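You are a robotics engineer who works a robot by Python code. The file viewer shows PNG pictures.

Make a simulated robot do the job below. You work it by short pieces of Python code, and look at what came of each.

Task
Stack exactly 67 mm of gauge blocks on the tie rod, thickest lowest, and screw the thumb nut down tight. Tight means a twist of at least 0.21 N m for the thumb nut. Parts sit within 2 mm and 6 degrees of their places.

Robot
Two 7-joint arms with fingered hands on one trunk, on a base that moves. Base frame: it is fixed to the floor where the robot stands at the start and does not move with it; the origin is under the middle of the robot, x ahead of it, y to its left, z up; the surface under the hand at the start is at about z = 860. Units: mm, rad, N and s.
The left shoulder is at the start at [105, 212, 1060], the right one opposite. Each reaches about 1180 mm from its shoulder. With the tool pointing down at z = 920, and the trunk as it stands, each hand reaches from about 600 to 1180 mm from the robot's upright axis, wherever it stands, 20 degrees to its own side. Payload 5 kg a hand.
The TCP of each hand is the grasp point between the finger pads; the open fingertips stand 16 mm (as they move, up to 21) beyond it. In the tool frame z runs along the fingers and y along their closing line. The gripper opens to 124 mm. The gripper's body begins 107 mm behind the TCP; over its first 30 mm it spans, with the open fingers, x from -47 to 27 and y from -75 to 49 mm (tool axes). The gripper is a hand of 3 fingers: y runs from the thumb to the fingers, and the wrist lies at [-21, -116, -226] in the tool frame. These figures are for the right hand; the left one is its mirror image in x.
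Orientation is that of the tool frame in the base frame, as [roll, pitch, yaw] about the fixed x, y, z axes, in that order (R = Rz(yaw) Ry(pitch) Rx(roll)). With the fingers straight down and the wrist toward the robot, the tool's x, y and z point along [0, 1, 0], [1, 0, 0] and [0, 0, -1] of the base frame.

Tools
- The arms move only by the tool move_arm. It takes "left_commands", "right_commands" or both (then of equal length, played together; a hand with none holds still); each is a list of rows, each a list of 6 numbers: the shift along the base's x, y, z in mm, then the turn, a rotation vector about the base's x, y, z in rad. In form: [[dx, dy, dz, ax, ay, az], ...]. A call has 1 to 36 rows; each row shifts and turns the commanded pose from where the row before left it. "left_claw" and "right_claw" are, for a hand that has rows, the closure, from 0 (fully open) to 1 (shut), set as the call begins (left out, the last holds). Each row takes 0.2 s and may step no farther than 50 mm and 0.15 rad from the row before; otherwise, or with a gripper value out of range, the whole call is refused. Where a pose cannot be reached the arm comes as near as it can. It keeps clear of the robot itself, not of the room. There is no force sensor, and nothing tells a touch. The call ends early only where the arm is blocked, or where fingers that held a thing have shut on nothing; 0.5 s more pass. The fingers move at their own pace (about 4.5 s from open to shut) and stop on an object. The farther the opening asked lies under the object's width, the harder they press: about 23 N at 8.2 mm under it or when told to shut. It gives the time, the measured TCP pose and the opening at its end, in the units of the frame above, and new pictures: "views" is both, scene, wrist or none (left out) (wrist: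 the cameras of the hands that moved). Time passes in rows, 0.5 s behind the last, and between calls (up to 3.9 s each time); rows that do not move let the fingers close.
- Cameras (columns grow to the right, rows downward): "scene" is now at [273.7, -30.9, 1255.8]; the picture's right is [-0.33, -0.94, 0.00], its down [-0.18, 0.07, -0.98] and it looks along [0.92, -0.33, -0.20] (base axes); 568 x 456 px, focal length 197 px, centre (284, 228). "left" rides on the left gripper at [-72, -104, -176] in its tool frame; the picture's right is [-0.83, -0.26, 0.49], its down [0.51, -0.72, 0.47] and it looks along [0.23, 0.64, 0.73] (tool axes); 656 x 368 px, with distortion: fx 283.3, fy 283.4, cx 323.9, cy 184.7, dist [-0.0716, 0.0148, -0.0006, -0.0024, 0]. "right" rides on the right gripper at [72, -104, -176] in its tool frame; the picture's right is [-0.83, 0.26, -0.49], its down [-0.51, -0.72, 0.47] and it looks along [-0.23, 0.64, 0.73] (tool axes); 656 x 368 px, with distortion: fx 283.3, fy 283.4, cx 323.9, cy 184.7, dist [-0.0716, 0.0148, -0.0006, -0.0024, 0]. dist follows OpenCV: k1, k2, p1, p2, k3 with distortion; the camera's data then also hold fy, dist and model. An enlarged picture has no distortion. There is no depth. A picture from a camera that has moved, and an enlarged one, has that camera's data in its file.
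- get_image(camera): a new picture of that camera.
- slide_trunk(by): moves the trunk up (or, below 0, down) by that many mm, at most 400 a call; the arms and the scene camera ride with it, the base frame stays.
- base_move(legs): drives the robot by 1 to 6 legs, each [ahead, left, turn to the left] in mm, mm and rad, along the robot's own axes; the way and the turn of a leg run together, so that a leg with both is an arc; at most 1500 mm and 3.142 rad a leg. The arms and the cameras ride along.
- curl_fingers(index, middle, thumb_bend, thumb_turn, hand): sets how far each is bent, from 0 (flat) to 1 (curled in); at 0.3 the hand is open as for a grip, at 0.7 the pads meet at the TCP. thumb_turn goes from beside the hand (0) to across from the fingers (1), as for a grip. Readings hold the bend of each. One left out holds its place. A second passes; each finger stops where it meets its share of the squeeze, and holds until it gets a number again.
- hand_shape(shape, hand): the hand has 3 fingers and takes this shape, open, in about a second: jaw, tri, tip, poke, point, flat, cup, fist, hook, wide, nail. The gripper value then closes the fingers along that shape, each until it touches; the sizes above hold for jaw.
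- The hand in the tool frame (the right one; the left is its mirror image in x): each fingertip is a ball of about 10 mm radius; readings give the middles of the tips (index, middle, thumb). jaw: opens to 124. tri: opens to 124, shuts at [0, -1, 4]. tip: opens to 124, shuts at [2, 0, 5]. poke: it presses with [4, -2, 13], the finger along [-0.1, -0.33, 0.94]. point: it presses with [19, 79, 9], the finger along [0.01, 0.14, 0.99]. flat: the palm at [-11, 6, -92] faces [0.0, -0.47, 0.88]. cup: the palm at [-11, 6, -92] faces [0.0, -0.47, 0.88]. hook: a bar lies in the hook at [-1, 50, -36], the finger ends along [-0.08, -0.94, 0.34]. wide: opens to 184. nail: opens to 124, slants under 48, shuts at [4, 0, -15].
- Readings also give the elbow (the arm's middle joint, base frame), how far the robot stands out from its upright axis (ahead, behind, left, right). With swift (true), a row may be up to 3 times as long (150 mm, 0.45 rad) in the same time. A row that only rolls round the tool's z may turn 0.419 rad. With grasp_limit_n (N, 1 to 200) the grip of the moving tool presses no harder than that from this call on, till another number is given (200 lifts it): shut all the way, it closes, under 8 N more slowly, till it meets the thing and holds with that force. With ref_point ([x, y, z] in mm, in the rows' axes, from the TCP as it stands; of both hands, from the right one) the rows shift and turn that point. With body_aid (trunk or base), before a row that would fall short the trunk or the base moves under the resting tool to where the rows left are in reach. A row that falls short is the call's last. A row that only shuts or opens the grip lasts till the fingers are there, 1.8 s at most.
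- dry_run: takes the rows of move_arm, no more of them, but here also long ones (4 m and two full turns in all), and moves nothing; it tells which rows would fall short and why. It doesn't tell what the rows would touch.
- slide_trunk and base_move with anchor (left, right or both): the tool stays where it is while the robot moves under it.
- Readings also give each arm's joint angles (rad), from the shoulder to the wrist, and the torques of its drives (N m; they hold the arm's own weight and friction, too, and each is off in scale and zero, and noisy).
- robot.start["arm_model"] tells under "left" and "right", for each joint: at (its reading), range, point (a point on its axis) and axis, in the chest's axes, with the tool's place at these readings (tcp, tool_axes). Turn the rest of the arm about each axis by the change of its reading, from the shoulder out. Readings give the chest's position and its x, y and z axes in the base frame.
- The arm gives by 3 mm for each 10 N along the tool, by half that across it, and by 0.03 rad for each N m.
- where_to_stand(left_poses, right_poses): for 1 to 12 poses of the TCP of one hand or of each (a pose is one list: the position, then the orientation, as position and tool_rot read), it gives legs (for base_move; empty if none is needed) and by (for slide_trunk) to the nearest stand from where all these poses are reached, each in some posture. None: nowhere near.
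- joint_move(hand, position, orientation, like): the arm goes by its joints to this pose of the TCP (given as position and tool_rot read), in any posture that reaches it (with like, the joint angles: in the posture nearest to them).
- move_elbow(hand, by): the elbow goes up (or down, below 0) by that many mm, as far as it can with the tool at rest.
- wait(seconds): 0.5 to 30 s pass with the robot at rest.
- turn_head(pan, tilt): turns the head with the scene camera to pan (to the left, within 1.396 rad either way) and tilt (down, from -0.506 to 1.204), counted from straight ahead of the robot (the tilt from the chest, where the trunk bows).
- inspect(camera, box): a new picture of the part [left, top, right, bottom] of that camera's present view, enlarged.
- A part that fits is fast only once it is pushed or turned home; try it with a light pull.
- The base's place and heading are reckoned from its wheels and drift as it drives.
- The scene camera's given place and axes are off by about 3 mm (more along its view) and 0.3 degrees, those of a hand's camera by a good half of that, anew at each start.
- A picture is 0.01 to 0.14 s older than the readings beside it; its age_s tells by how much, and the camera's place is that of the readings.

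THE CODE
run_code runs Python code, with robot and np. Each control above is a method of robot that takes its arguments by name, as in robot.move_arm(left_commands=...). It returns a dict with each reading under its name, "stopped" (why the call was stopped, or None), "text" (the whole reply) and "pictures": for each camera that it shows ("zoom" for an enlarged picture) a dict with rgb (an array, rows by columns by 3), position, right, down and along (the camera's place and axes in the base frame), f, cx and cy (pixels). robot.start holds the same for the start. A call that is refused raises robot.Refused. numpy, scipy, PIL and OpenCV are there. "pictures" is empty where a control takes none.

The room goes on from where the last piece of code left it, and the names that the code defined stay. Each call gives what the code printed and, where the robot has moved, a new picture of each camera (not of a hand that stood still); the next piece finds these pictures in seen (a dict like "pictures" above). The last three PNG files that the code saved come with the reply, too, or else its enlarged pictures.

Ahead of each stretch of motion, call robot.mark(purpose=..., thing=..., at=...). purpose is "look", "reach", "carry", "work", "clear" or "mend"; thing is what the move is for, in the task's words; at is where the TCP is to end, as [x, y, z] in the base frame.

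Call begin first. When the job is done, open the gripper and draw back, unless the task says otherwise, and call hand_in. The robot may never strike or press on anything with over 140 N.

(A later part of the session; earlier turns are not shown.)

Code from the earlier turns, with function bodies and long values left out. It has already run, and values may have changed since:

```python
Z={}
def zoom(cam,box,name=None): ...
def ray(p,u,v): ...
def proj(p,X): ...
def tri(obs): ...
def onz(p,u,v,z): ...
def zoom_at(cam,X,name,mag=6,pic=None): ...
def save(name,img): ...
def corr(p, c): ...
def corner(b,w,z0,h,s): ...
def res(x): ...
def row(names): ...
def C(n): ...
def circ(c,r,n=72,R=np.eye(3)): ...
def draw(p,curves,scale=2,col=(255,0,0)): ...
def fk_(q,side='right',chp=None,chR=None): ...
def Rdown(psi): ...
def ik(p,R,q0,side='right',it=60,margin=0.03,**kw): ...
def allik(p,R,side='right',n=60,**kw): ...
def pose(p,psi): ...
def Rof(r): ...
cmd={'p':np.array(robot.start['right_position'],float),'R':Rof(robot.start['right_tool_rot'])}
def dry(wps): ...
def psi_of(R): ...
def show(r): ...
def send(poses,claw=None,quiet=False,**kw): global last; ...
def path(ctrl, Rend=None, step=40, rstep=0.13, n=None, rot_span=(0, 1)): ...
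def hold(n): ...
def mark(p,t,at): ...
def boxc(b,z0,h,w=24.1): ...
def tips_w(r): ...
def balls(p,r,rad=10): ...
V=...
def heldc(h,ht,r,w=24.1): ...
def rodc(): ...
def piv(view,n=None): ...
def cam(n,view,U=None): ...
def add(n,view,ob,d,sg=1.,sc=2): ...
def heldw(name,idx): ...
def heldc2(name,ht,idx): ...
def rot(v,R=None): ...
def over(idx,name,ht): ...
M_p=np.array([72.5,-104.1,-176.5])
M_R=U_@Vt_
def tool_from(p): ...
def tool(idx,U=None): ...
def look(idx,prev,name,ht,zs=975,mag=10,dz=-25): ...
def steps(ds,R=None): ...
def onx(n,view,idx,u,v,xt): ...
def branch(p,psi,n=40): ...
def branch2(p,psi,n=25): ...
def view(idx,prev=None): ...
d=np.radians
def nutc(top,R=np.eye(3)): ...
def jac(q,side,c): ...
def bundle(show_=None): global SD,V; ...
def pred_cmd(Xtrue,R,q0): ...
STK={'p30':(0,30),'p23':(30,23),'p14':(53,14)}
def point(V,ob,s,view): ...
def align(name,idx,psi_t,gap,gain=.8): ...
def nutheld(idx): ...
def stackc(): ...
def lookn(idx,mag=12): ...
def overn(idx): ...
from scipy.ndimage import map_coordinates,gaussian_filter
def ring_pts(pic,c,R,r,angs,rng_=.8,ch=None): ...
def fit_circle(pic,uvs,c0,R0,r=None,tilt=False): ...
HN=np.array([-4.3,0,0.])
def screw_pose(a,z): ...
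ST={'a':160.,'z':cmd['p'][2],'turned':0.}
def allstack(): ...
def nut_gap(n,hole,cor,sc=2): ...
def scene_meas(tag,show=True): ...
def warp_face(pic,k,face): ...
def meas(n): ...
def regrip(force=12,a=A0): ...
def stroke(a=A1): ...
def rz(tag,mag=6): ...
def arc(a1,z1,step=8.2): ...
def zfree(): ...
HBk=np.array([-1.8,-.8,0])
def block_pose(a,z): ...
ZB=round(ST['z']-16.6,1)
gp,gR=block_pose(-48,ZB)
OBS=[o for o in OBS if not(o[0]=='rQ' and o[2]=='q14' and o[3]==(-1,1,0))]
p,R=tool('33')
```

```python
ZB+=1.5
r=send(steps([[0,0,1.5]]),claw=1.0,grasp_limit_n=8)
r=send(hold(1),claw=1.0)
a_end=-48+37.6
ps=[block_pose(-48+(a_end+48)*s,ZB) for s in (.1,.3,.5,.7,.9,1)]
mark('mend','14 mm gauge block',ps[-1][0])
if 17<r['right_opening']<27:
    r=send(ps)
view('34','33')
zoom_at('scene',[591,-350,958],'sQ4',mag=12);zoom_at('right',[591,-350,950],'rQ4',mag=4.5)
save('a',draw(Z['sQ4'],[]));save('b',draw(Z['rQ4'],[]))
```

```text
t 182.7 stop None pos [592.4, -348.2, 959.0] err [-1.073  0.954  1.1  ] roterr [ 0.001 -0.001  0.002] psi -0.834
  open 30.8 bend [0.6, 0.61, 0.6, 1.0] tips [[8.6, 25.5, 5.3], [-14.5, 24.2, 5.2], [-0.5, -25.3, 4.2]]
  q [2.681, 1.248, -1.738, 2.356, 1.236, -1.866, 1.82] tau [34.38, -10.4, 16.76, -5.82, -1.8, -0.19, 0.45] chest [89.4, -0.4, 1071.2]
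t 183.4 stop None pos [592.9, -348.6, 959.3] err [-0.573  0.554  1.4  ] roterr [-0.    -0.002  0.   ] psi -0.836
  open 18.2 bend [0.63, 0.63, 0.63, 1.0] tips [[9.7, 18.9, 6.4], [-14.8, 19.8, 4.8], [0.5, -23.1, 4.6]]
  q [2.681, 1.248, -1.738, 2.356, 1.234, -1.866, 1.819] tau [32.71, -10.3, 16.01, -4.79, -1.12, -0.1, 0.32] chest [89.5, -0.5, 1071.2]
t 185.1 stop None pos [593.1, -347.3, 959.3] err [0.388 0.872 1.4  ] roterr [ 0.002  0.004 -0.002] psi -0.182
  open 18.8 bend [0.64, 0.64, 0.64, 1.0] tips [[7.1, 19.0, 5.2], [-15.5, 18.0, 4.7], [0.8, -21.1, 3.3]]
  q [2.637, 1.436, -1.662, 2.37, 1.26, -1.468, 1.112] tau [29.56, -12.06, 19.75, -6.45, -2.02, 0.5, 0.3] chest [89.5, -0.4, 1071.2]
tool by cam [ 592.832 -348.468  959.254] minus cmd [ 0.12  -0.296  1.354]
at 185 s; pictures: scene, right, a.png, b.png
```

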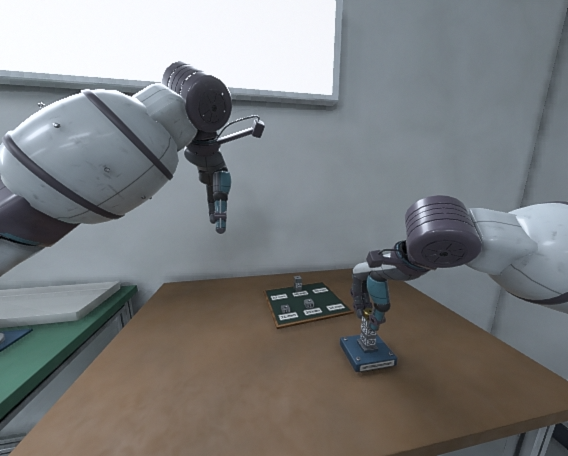

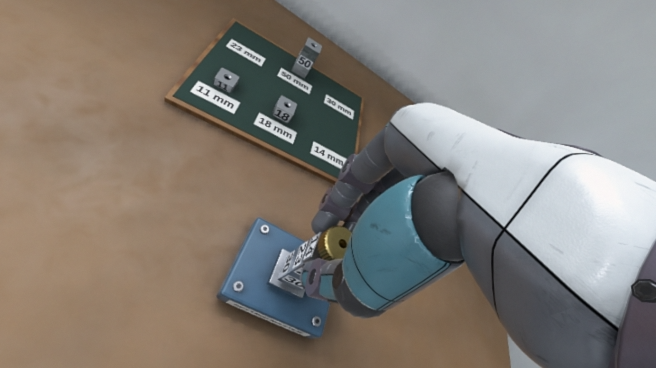

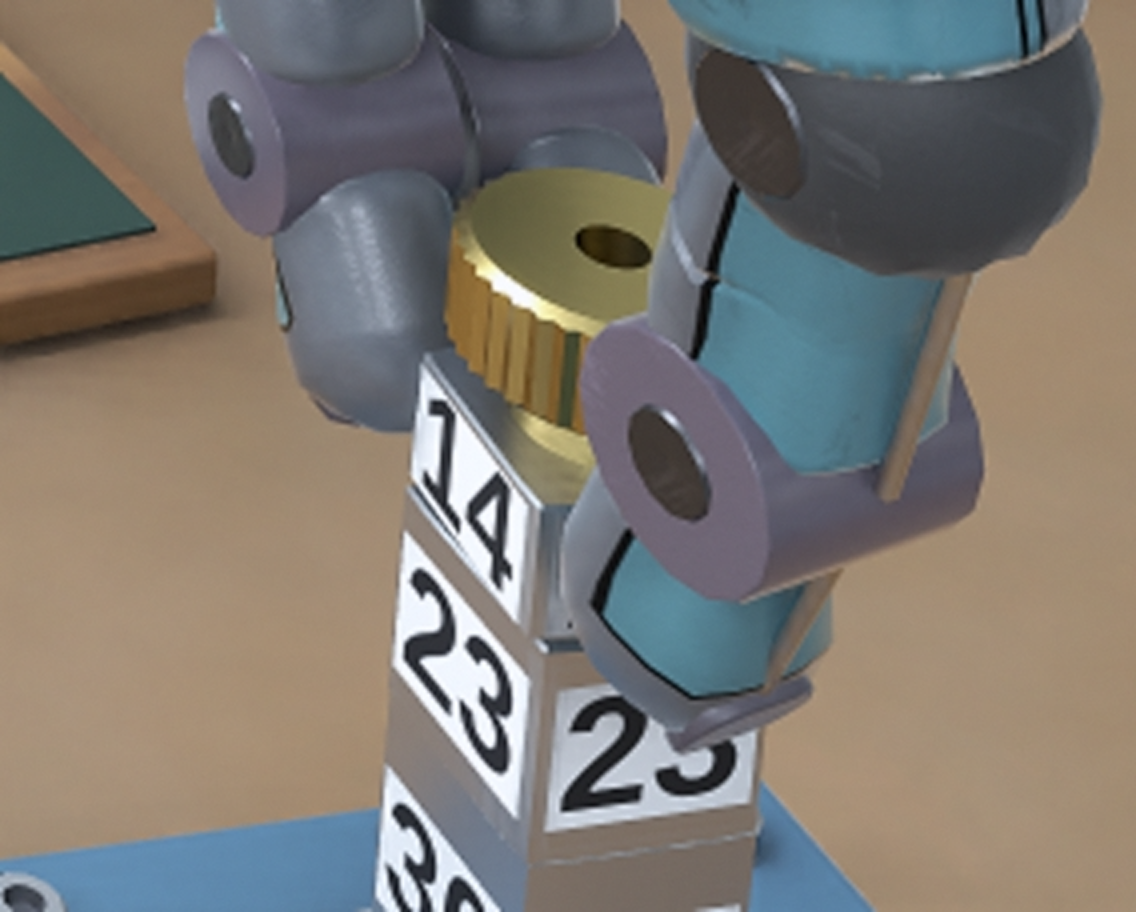

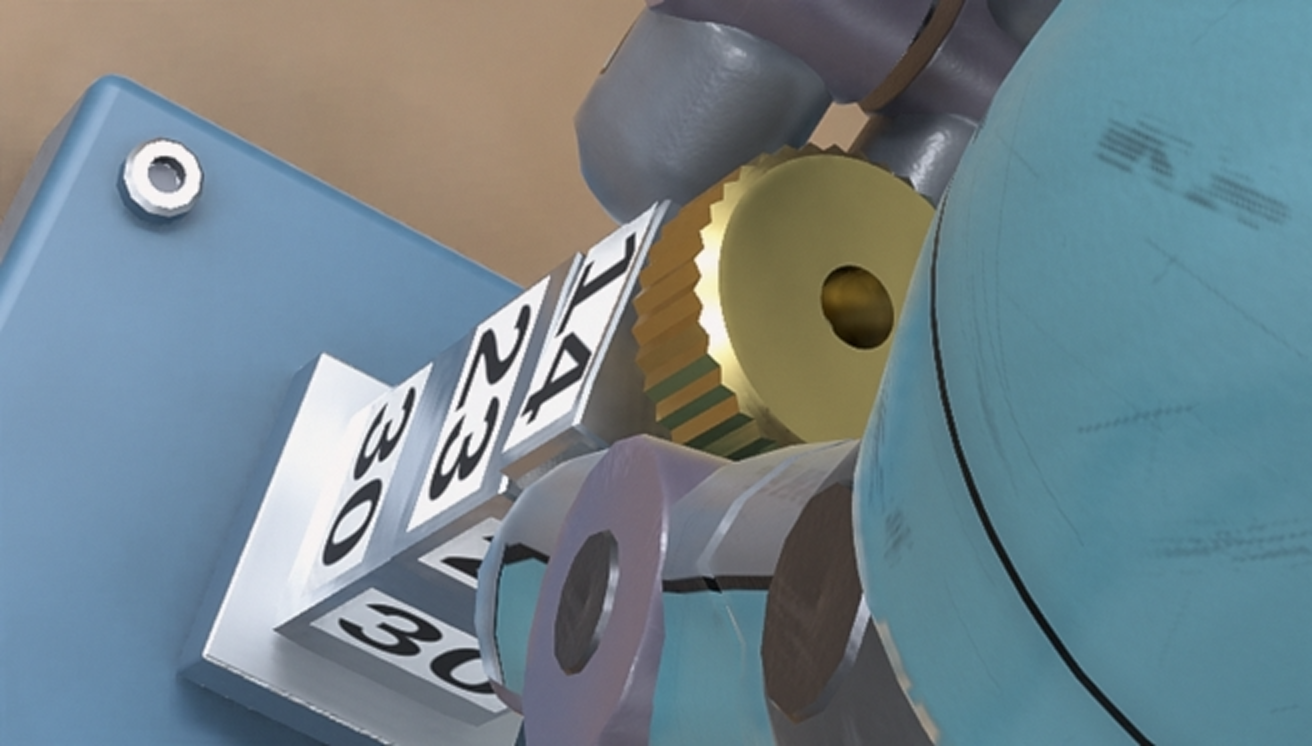

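```python
q=cam('rQ4','r34');zt=V['rod'][4]+67
def ang(q,a,b,z,sc=2):
    A=onz(q,a[0]/sc,a[1]/sc,z);B=onz(q,b[0]/sc,b[1]/sc,z);v=A-B;return round(np.degrees(np.arctan2(v[1],v[0])),2),round(np.linalg.norm(v),2),(A+B)/2
print('14top',ang(q,(667,200),(575,425),zt),'14bot',ang(q,(587,254),(502,471),zt-14))
print('23top',ang(q,(581,252),(500,490),zt-14),'plat',ang(q,(323,352),(203,657),zt-67))
q=cam('sQ4','s34');print('14top',ang(q,(424,357),(540,507),zt),'23top',ang(q,(408,490),(542,653),zt-14))
zoom_at('right',[591,-338,945],'rQ5',mag=8);save('a',draw(Z['rQ5'],[]))
```

```text
14top (np.float64(-14.15), np.float64(22.9), array([ 593.212, -340.79 ,  958.691])) 14bot (np.float64(-12.52), np.float64(22.41), array([ 593.154, -340.671,  944.691]))
23top (np.float64(-9.99), np.float64(23.88), array([ 592.327, -340.409,  944.691])) plat (np.float64(-9.4), np.float64(34.31), array([ 593.199, -335.164,  891.691]))
14top (np.float64(-13.59), np.float64(22.05), array([ 593.588, -337.832,  958.691])) 23top (np.float64(-10.39), np.float64(23.19), array([ 592.322, -337.226,  944.691]))
at 185 s; pictures: a.png
```

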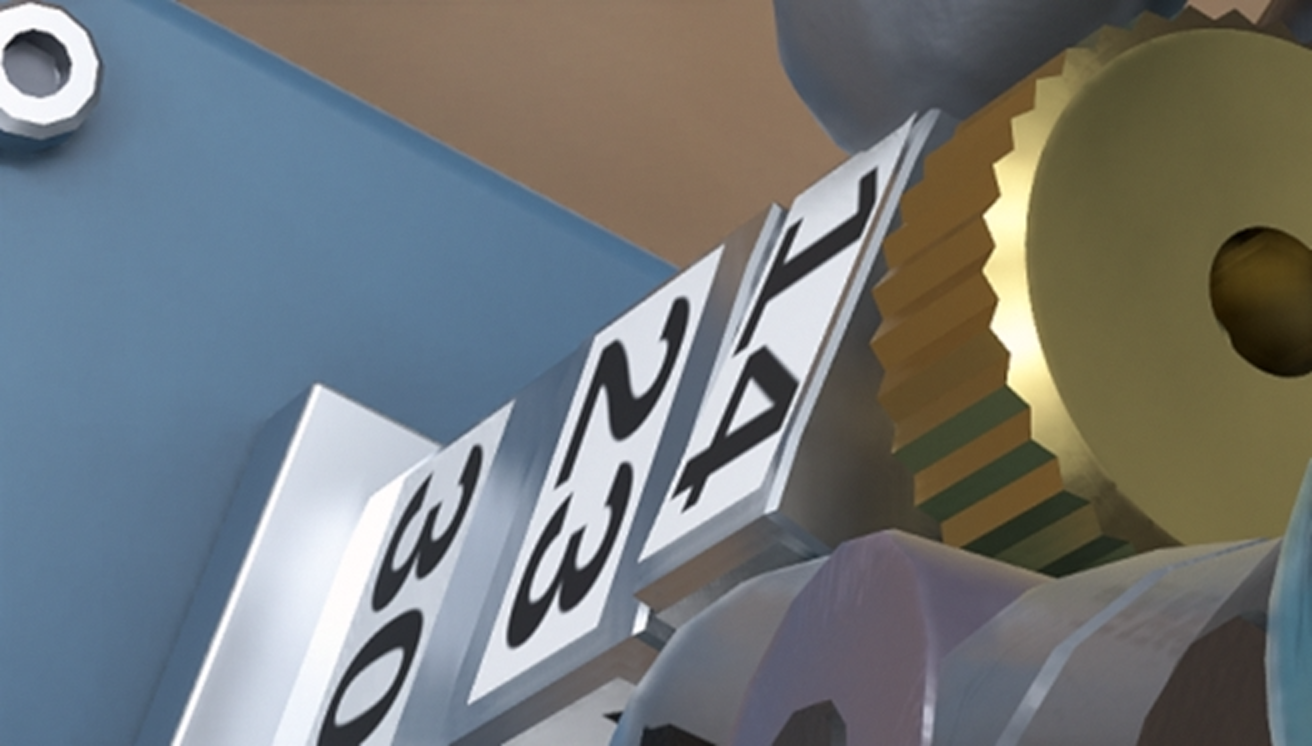

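```python
a_end+=4.0
gp,gR=block_pose(a_end,ZB);gp=gp+[-.5,0,0]
r=send([(gp,gR)])
r=send(hold(1),claw=0.70)
ZF=974.9
mark('reach','thumb nut',screw_pose(85,ZF)[0])
ST.update(a=a_end,z=ZF)
ps=arc(85,ZF);off=cmd['p']-screw_pose(a_end,ZF)[0]
ps=[(p+np.round(off*max(0,1-(i+1)/4),1),R) for i,(p,R) in enumerate(ps)]
r=send(ps)
view('35','18')
scene_meas('c');save('a',draw(Z['sMc'],[]))
zoom_at('right',[591,-350,950],'rQ6',mag=4.5);save('b',draw(Z['rQ6'],[]))
```

```text
t 185.7 stop None pos [592.6, -347.0, 959.2] err [0.504 1.1   1.3  ] roterr [ 0.     0.002 -0.004] psi -0.114
  open 18.9 bend [0.64, 0.64, 0.64, 1.0] tips [[8.9, 19.3, 6.1], [-15.5, 18.0, 4.7], [-0.2, -20.4, 3.3]]
  q [2.63, 1.452, -1.655, 2.365, 1.279, -1.426, 1.033] tau [27.89, -10.31, 18.91, -6.21, -1.74, 0.47, 0.53] chest [89.4, -0.5, 1071.2]
t 187.1 stop None pos [591.9, -347.3, 959.4] err [-0.196  0.8    1.5  ] roterr [ 0.004 -0.001  0.   ] psi -0.11
  open 35.4 bend [0.58, 0.58, 0.59, 1.0] tips [[7.1, 27.9, 4.6], [-16.3, 27.6, 5.4], [0.4, -29.7, 4.5]]
  q [2.63, 1.452, -1.653, 2.363, 1.283, -1.424, 1.031] tau [27.14, -9.95, 18.17, -5.25, -1.5, 0.52, 0.46] chest [89.4, -0.4, 1071.2]
t 190.1 stop None pos [587.3, -349.6, 976.1] err [-0.123 -0.275  1.2  ] roterr [ 0.005 -0.     0.002] psi 1.488
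  open 35.4 bend [0.58, 0.58, 0.59, 1.0] tips [[7.1, 27.9, 4.6], [-16.3, 27.6, 5.4], [0.4, -29.7, 4.5]]
  q [2.459, 1.388, -1.525, 1.958, 2.218, -1.393, -0.881] tau [34.97, -6.69, 19.74, -3.86, 0.75, 0.38, 0.43] chest [90.2, -0.4, 1073.9]
tool by cam [ 586.959 -349.797  976.161] minus cmd [-0.463 -0.472  1.261]
sMc gap 0.15 lat 0.15 score 99 ref 0.54 0.99
at 190 s; pictures: scene, right, a.png, b.png
```

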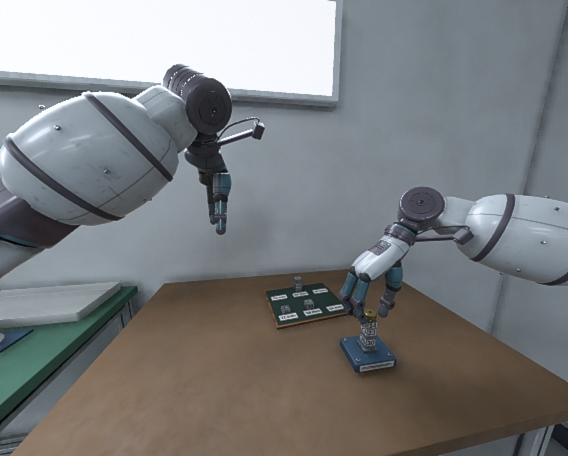

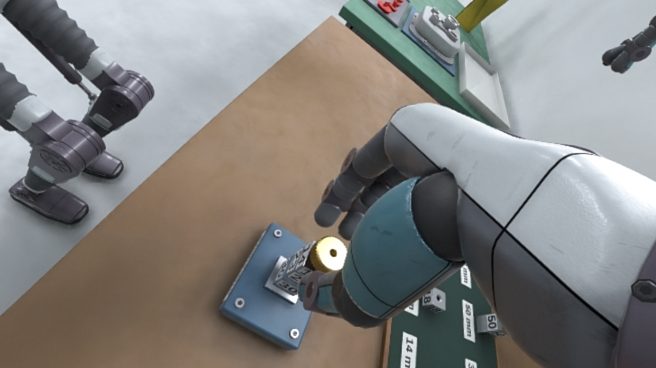

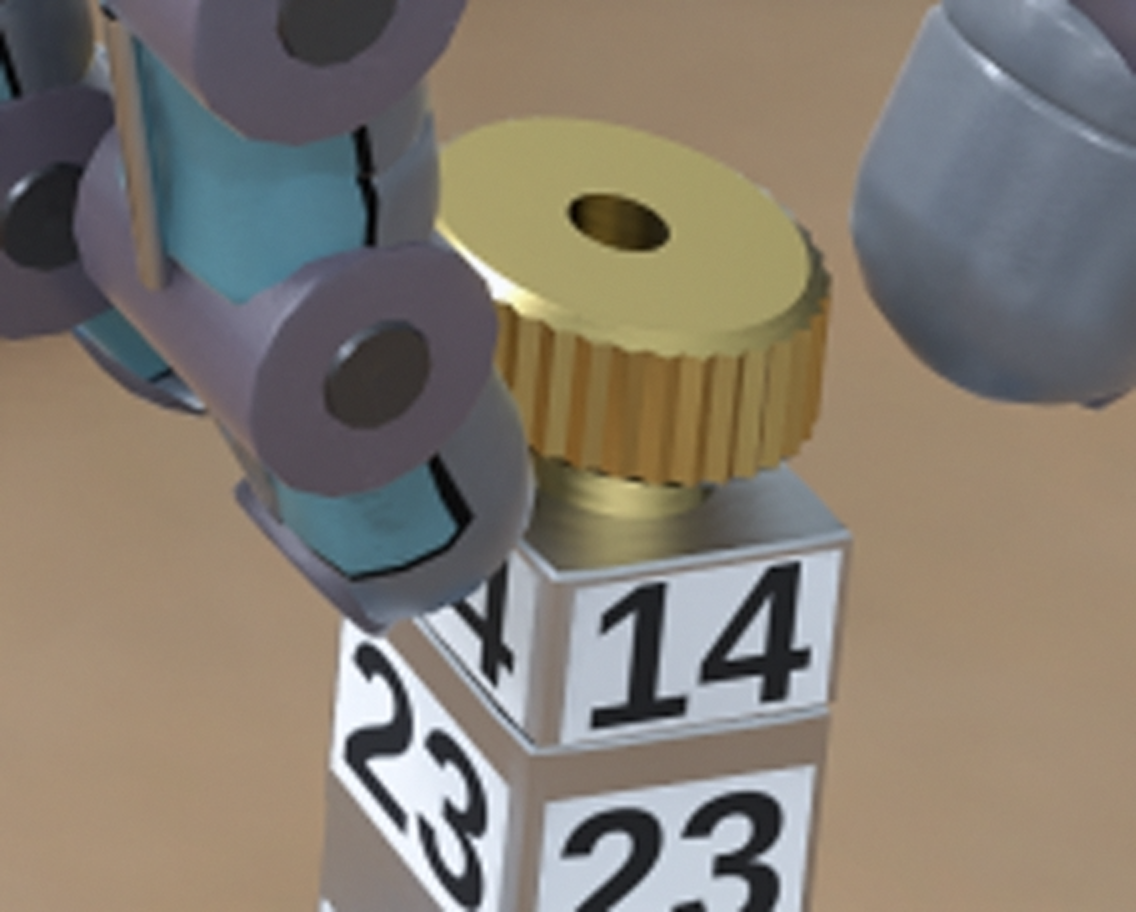

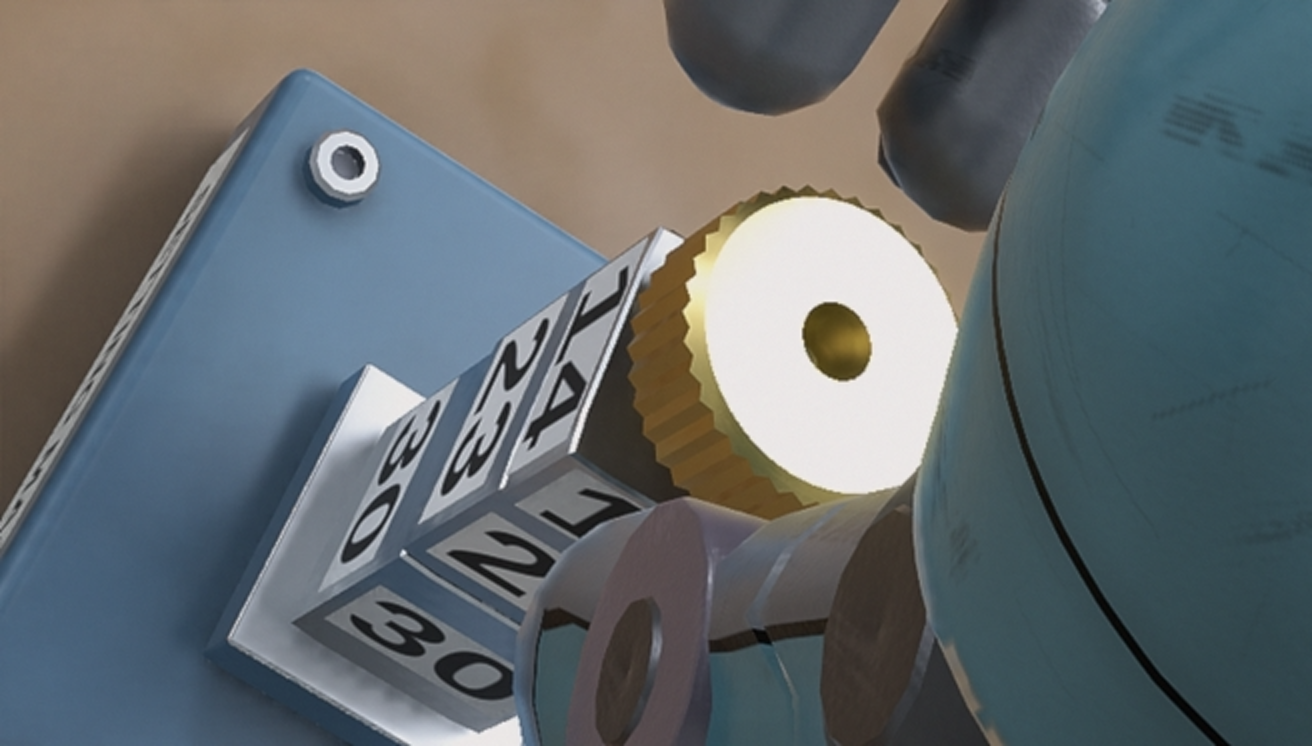

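```python
r=send(hold(1),claw=1.0,grasp_limit_n=20)
ia=rz('d')
stroke(35)
scene_meas('e');ib=rz('e');save('a',ia);save('b',ib);save('c',draw(Z['sMe'],[]))
```

```text
t 191.8 stop None pos [585.4, -350.1, 976.2] err [-2.023 -0.775  1.3  ] roterr [ 0.003  0.003 -0.   ] psi 1.486
  open 18.7 bend [0.66, 0.64, 0.63, 1.0] tips [[8.3, 15.7, 5.0], [-15.7, 19.8, 4.5], [0.2, -20.5, 2.4]]
  q [2.459, 1.388, -1.525, 1.958, 2.217, -1.395, -0.878] tau [35.01, -7.07, 20.67, -3.66, 0.85, 0.8, 0.3] chest [87.7, 0.4, 1074.2]
t 193.8 stop None pos [587.9, -344.8, 976.0] err [-1.264  1.437  1.1  ] roterr [ 0.    -0.002  0.004] psi 0.617
  open 17.9 bend [0.68, 0.64, 0.64, 1.0] tips [[10.3, 16.3, 4.3], [-15.7, 19.8, 4.5], [0.0, -19.7, 3.3]]
  q [2.457, 1.51, -1.466, 2.211, 1.714, -1.19, 0.119] tau [28.06, -5.95, 19.32, -6.52, -1.04, 1.44, 0.45] chest [87.7, 0.7, 1074.2]
turned 1464.0
sMe gap 0.08 lat 0.15 score 98 ref 0.56 1.0
at 194 s; pictures: scene, right, a.png, b.png, c.png
```

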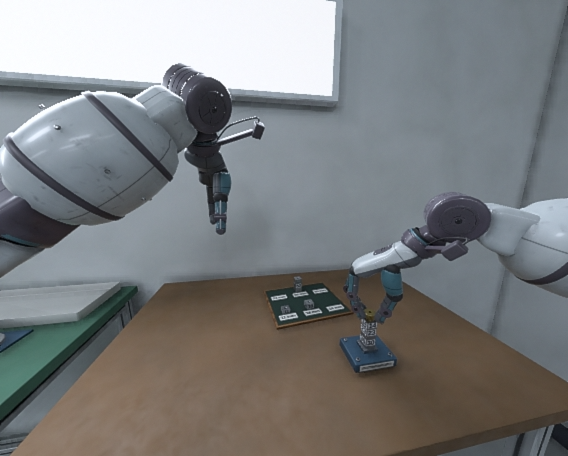

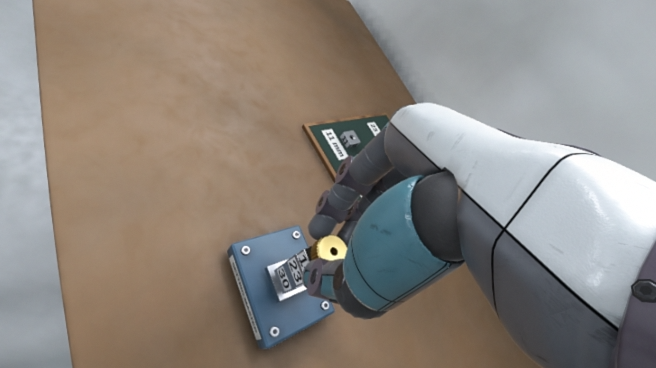

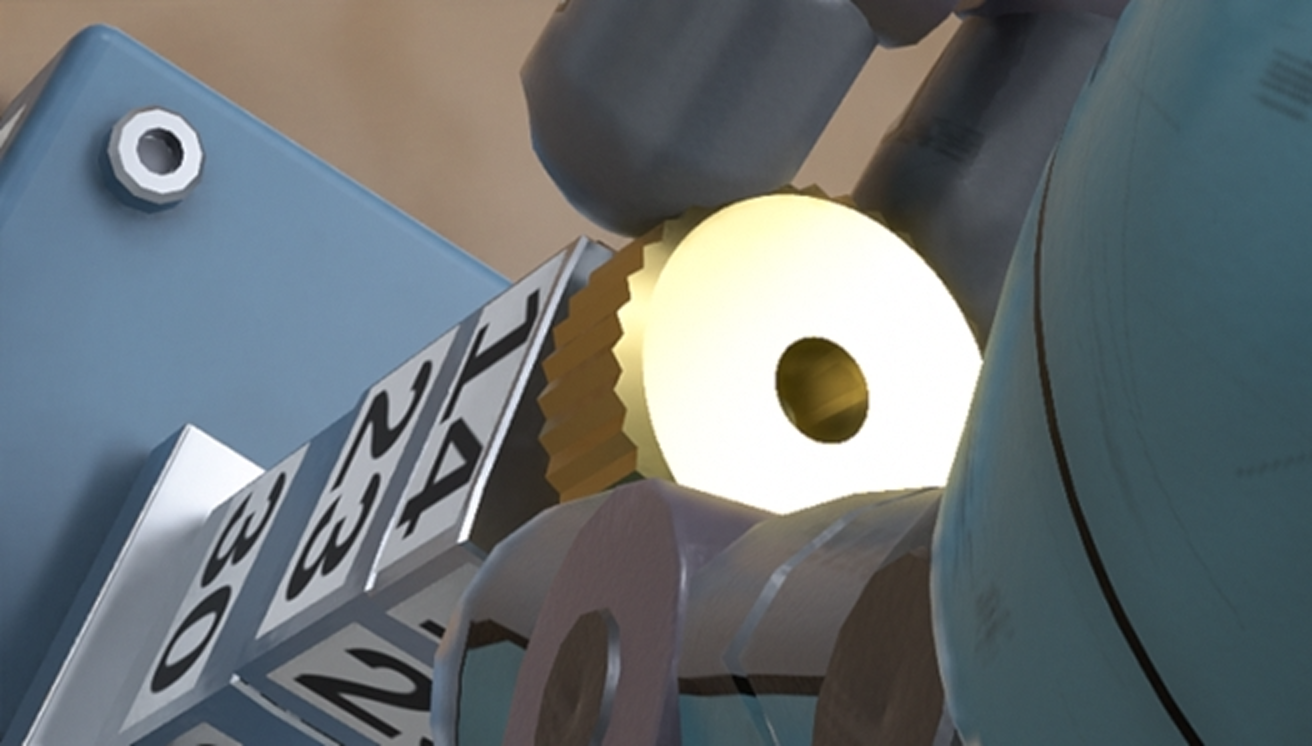

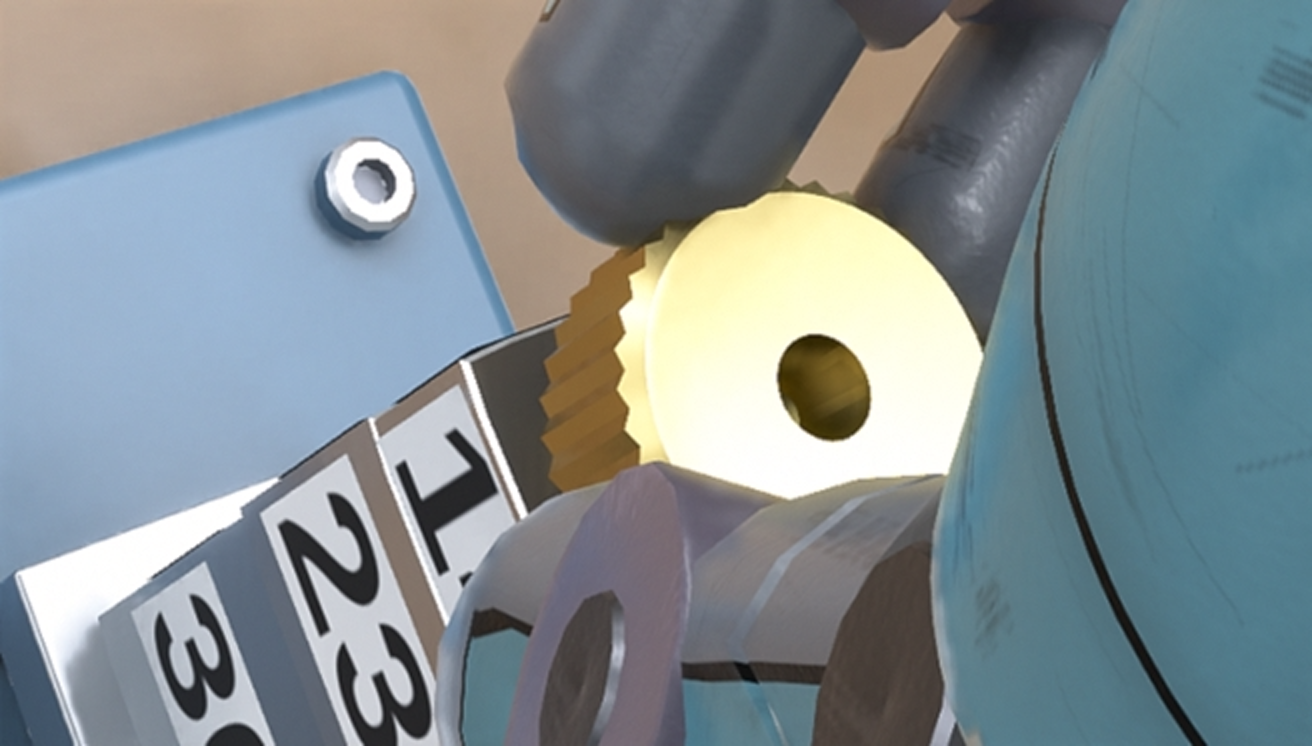

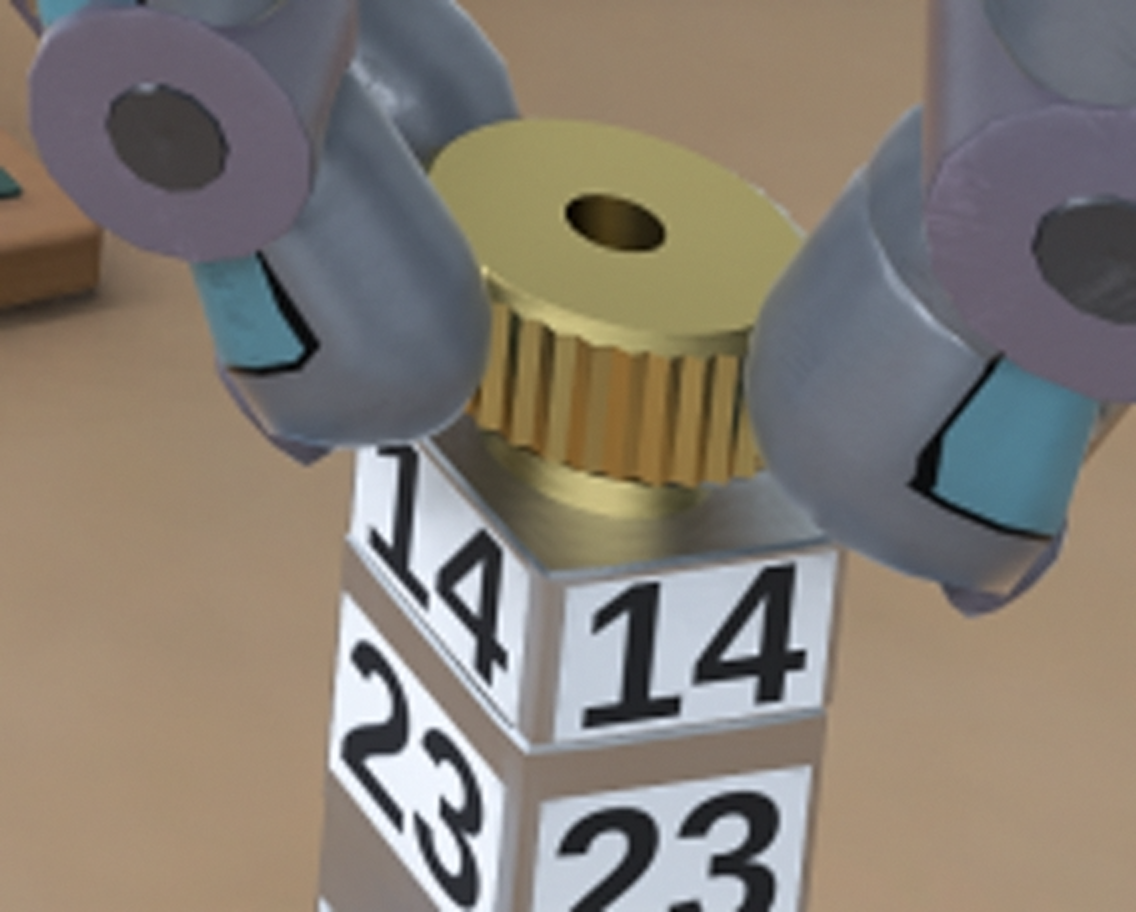

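```python
stroke(0)
scene_meas('f');ib=rz('f');save('b',ib);save('c',draw(Z['sMf'],[]))
```

```text
t 195.4 stop None pos [591.9, -343.5, 975.3] err [0.3 2.  0.4] roterr [-0.    -0.001  0.006] psi 0.007
  open 17.7 bend [0.68, 0.64, 0.64, 1.0] tips [[10.1, 13.3, 3.2], [-15.7, 18.5, 5.1], [0.0, -19.7, 3.3]]
  q [2.581, 1.461, -1.562, 2.34, 1.353, -1.395, 0.892] tau [27.48, -8.11, 18.53, -8.19, -2.57, 0.32, 0.47] chest [88.4, 0.8, 1070.9]
turned 1499.0
sMf gap 0.11 lat 0.0 score 85 ref 0.47 0.99
at 195 s; pictures: scene, right, rMf.png, b.png, c.png
```

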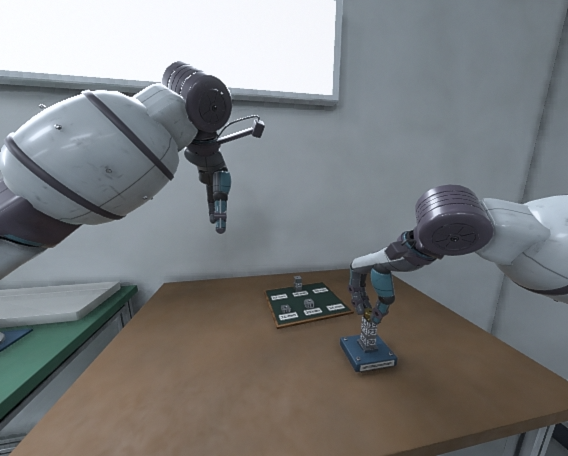

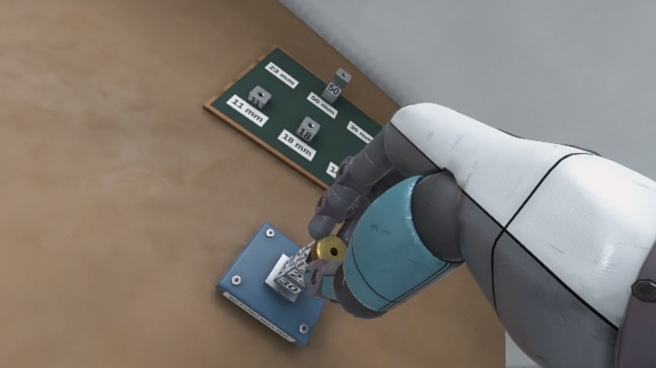

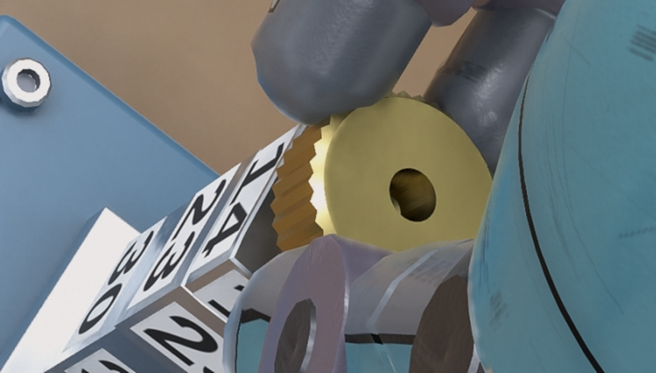

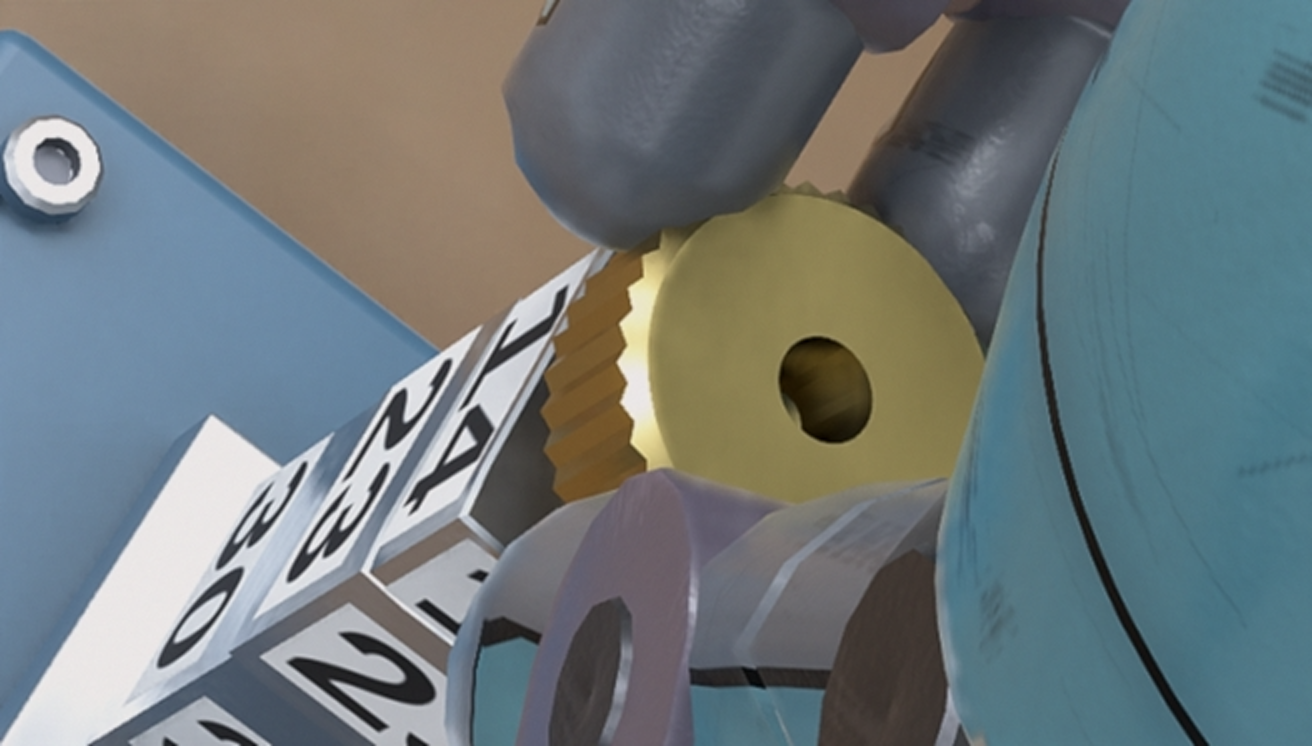

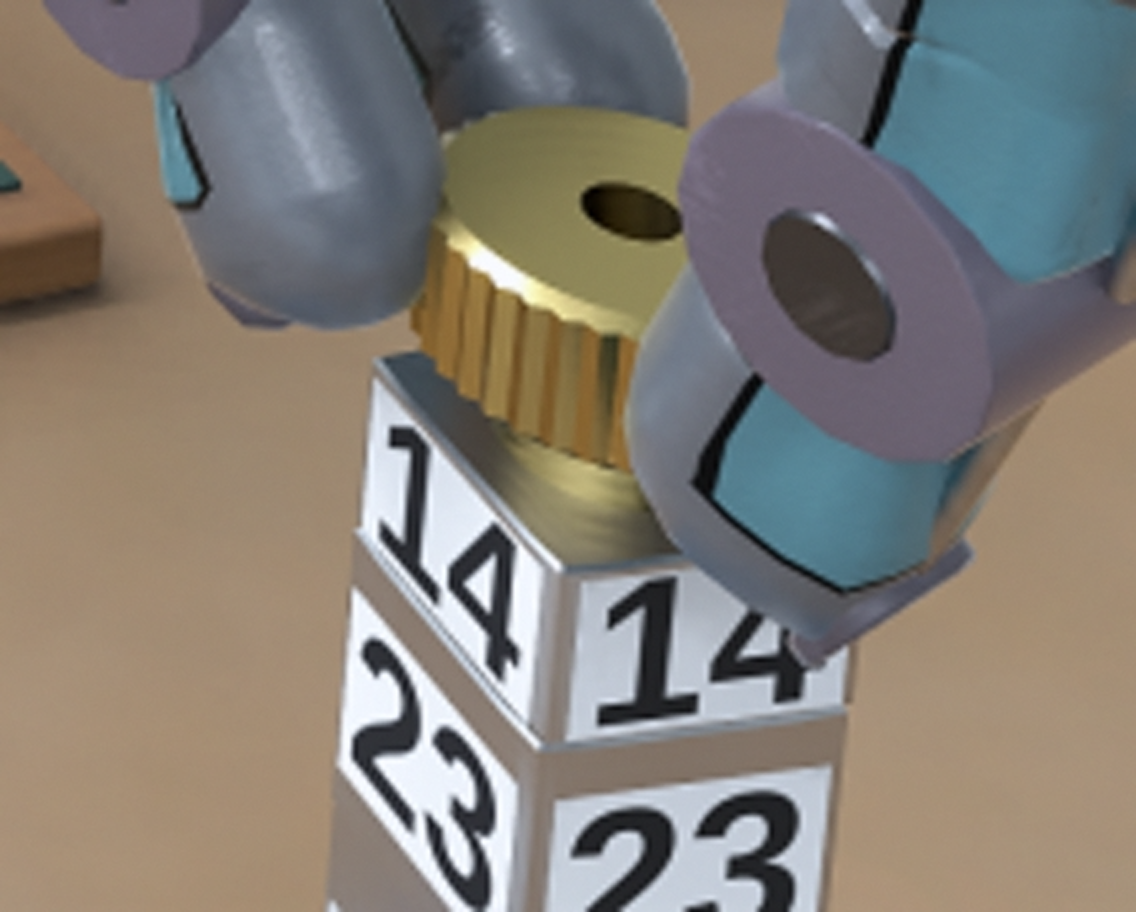

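```python
def hand_pic(pic):
    q=dict(pic);q['position']=M_p.copy();q['right'],q['down'],q['along']=M_R.T;return corr(q,V['cr'])
def nut_in_hand(n,zt=0.3):
    q=hand_pic(Z[n]);g=gaussian_filter(q['rgb'].astype(float).mean(2),.7);best=None
    def sc(x,y):
        uv=proj(q,np.vstack([circ([x,y,zt],3.15,40),circ([x,y,zt],3.65,40)]));v=map_coordinates(g,[uv[:,1]-.5,uv[:,0]-.5],order=1);return (v[40:]-v[:40]).mean()
    _,x,y=max((sc(x,y),x,y) for x in np.arange(-8,-1,.2) for y in np.arange(-3,3,.2))
    uv=ring_pts(q,np.array([x,y,zt]),np.eye(3),3.4,np.radians(np.arange(0,360,10)),.45);yy,_=fit_circle(q,uv,np.array([x,y,zt]),np.eye(3));x+=yy[0];y+=yy[1]
    th=np.radians(np.arange(-40,10,.25));X=np.stack([x+13.72*np.cos(th),y+13.72*np.sin(th),zt+.9+0*th],1);uv=proj(q,X)
    v=map_coordinates(g,[uv[:,1]-.5,uv[:,0]-.5],order=1);v=v-gaussian_filter(v,25);c=np.sum(v*np.exp(1j*36*th))
    ph=(-np.degrees(np.angle(c))/36)%10
    print(n,'xy',round(x,2),round(y,2),'phase in hand (ccw deg)',round(ph,2),'amp',round(abs(c)/len(th),1));return ph
for n in ['rMd','rMe','rMf']:nut_in_hand(n)
stroke(-15)
scene_meas('g');ib=rz('g');nut_in_hand('rMg');save('b',ib);save('c',draw(Z['sMg'],[]))
```

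```text
rMd xy -6.19 0.97 phase in hand (ccw deg) 6.21 amp 10.5
rMe xy -6.26 1.23 phase in hand (ccw deg) 6.81 amp 13.4
rMf xy -6.41 1.13 phase in hand (ccw deg) 9.48 amp 16.1
t 196.1 stop None pos [593.5, -343.5, 975.8] err [0.787 2.143 0.9  ] roterr [-0.003 -0.003  0.003] psi -0.258
  open 17.2 bend [0.67, 0.64, 0.64, 1.0] tips [[8.9, 14.8, 4.0], [-15.7, 18.5, 5.1], [-0.3, -21.2, 3.1]]
  q [2.569, 1.403, -1.548, 2.367, 1.264, -1.553, 1.19] tau [30.62, -5.86, 17.28, -8.19, -2.94, -0.24, 0.25] chest [88.8, 0.9, 1070.9]
turned 1514.0
sMg gap -0.56 lat 0.0 score 21 ref 0.36 1.0
rMg xy -6.7 1.15 phase in hand (ccw deg) 0.67 amp 12.4
at 196 s; pictures: scene, right, rMg.png, b.png, c.png
```

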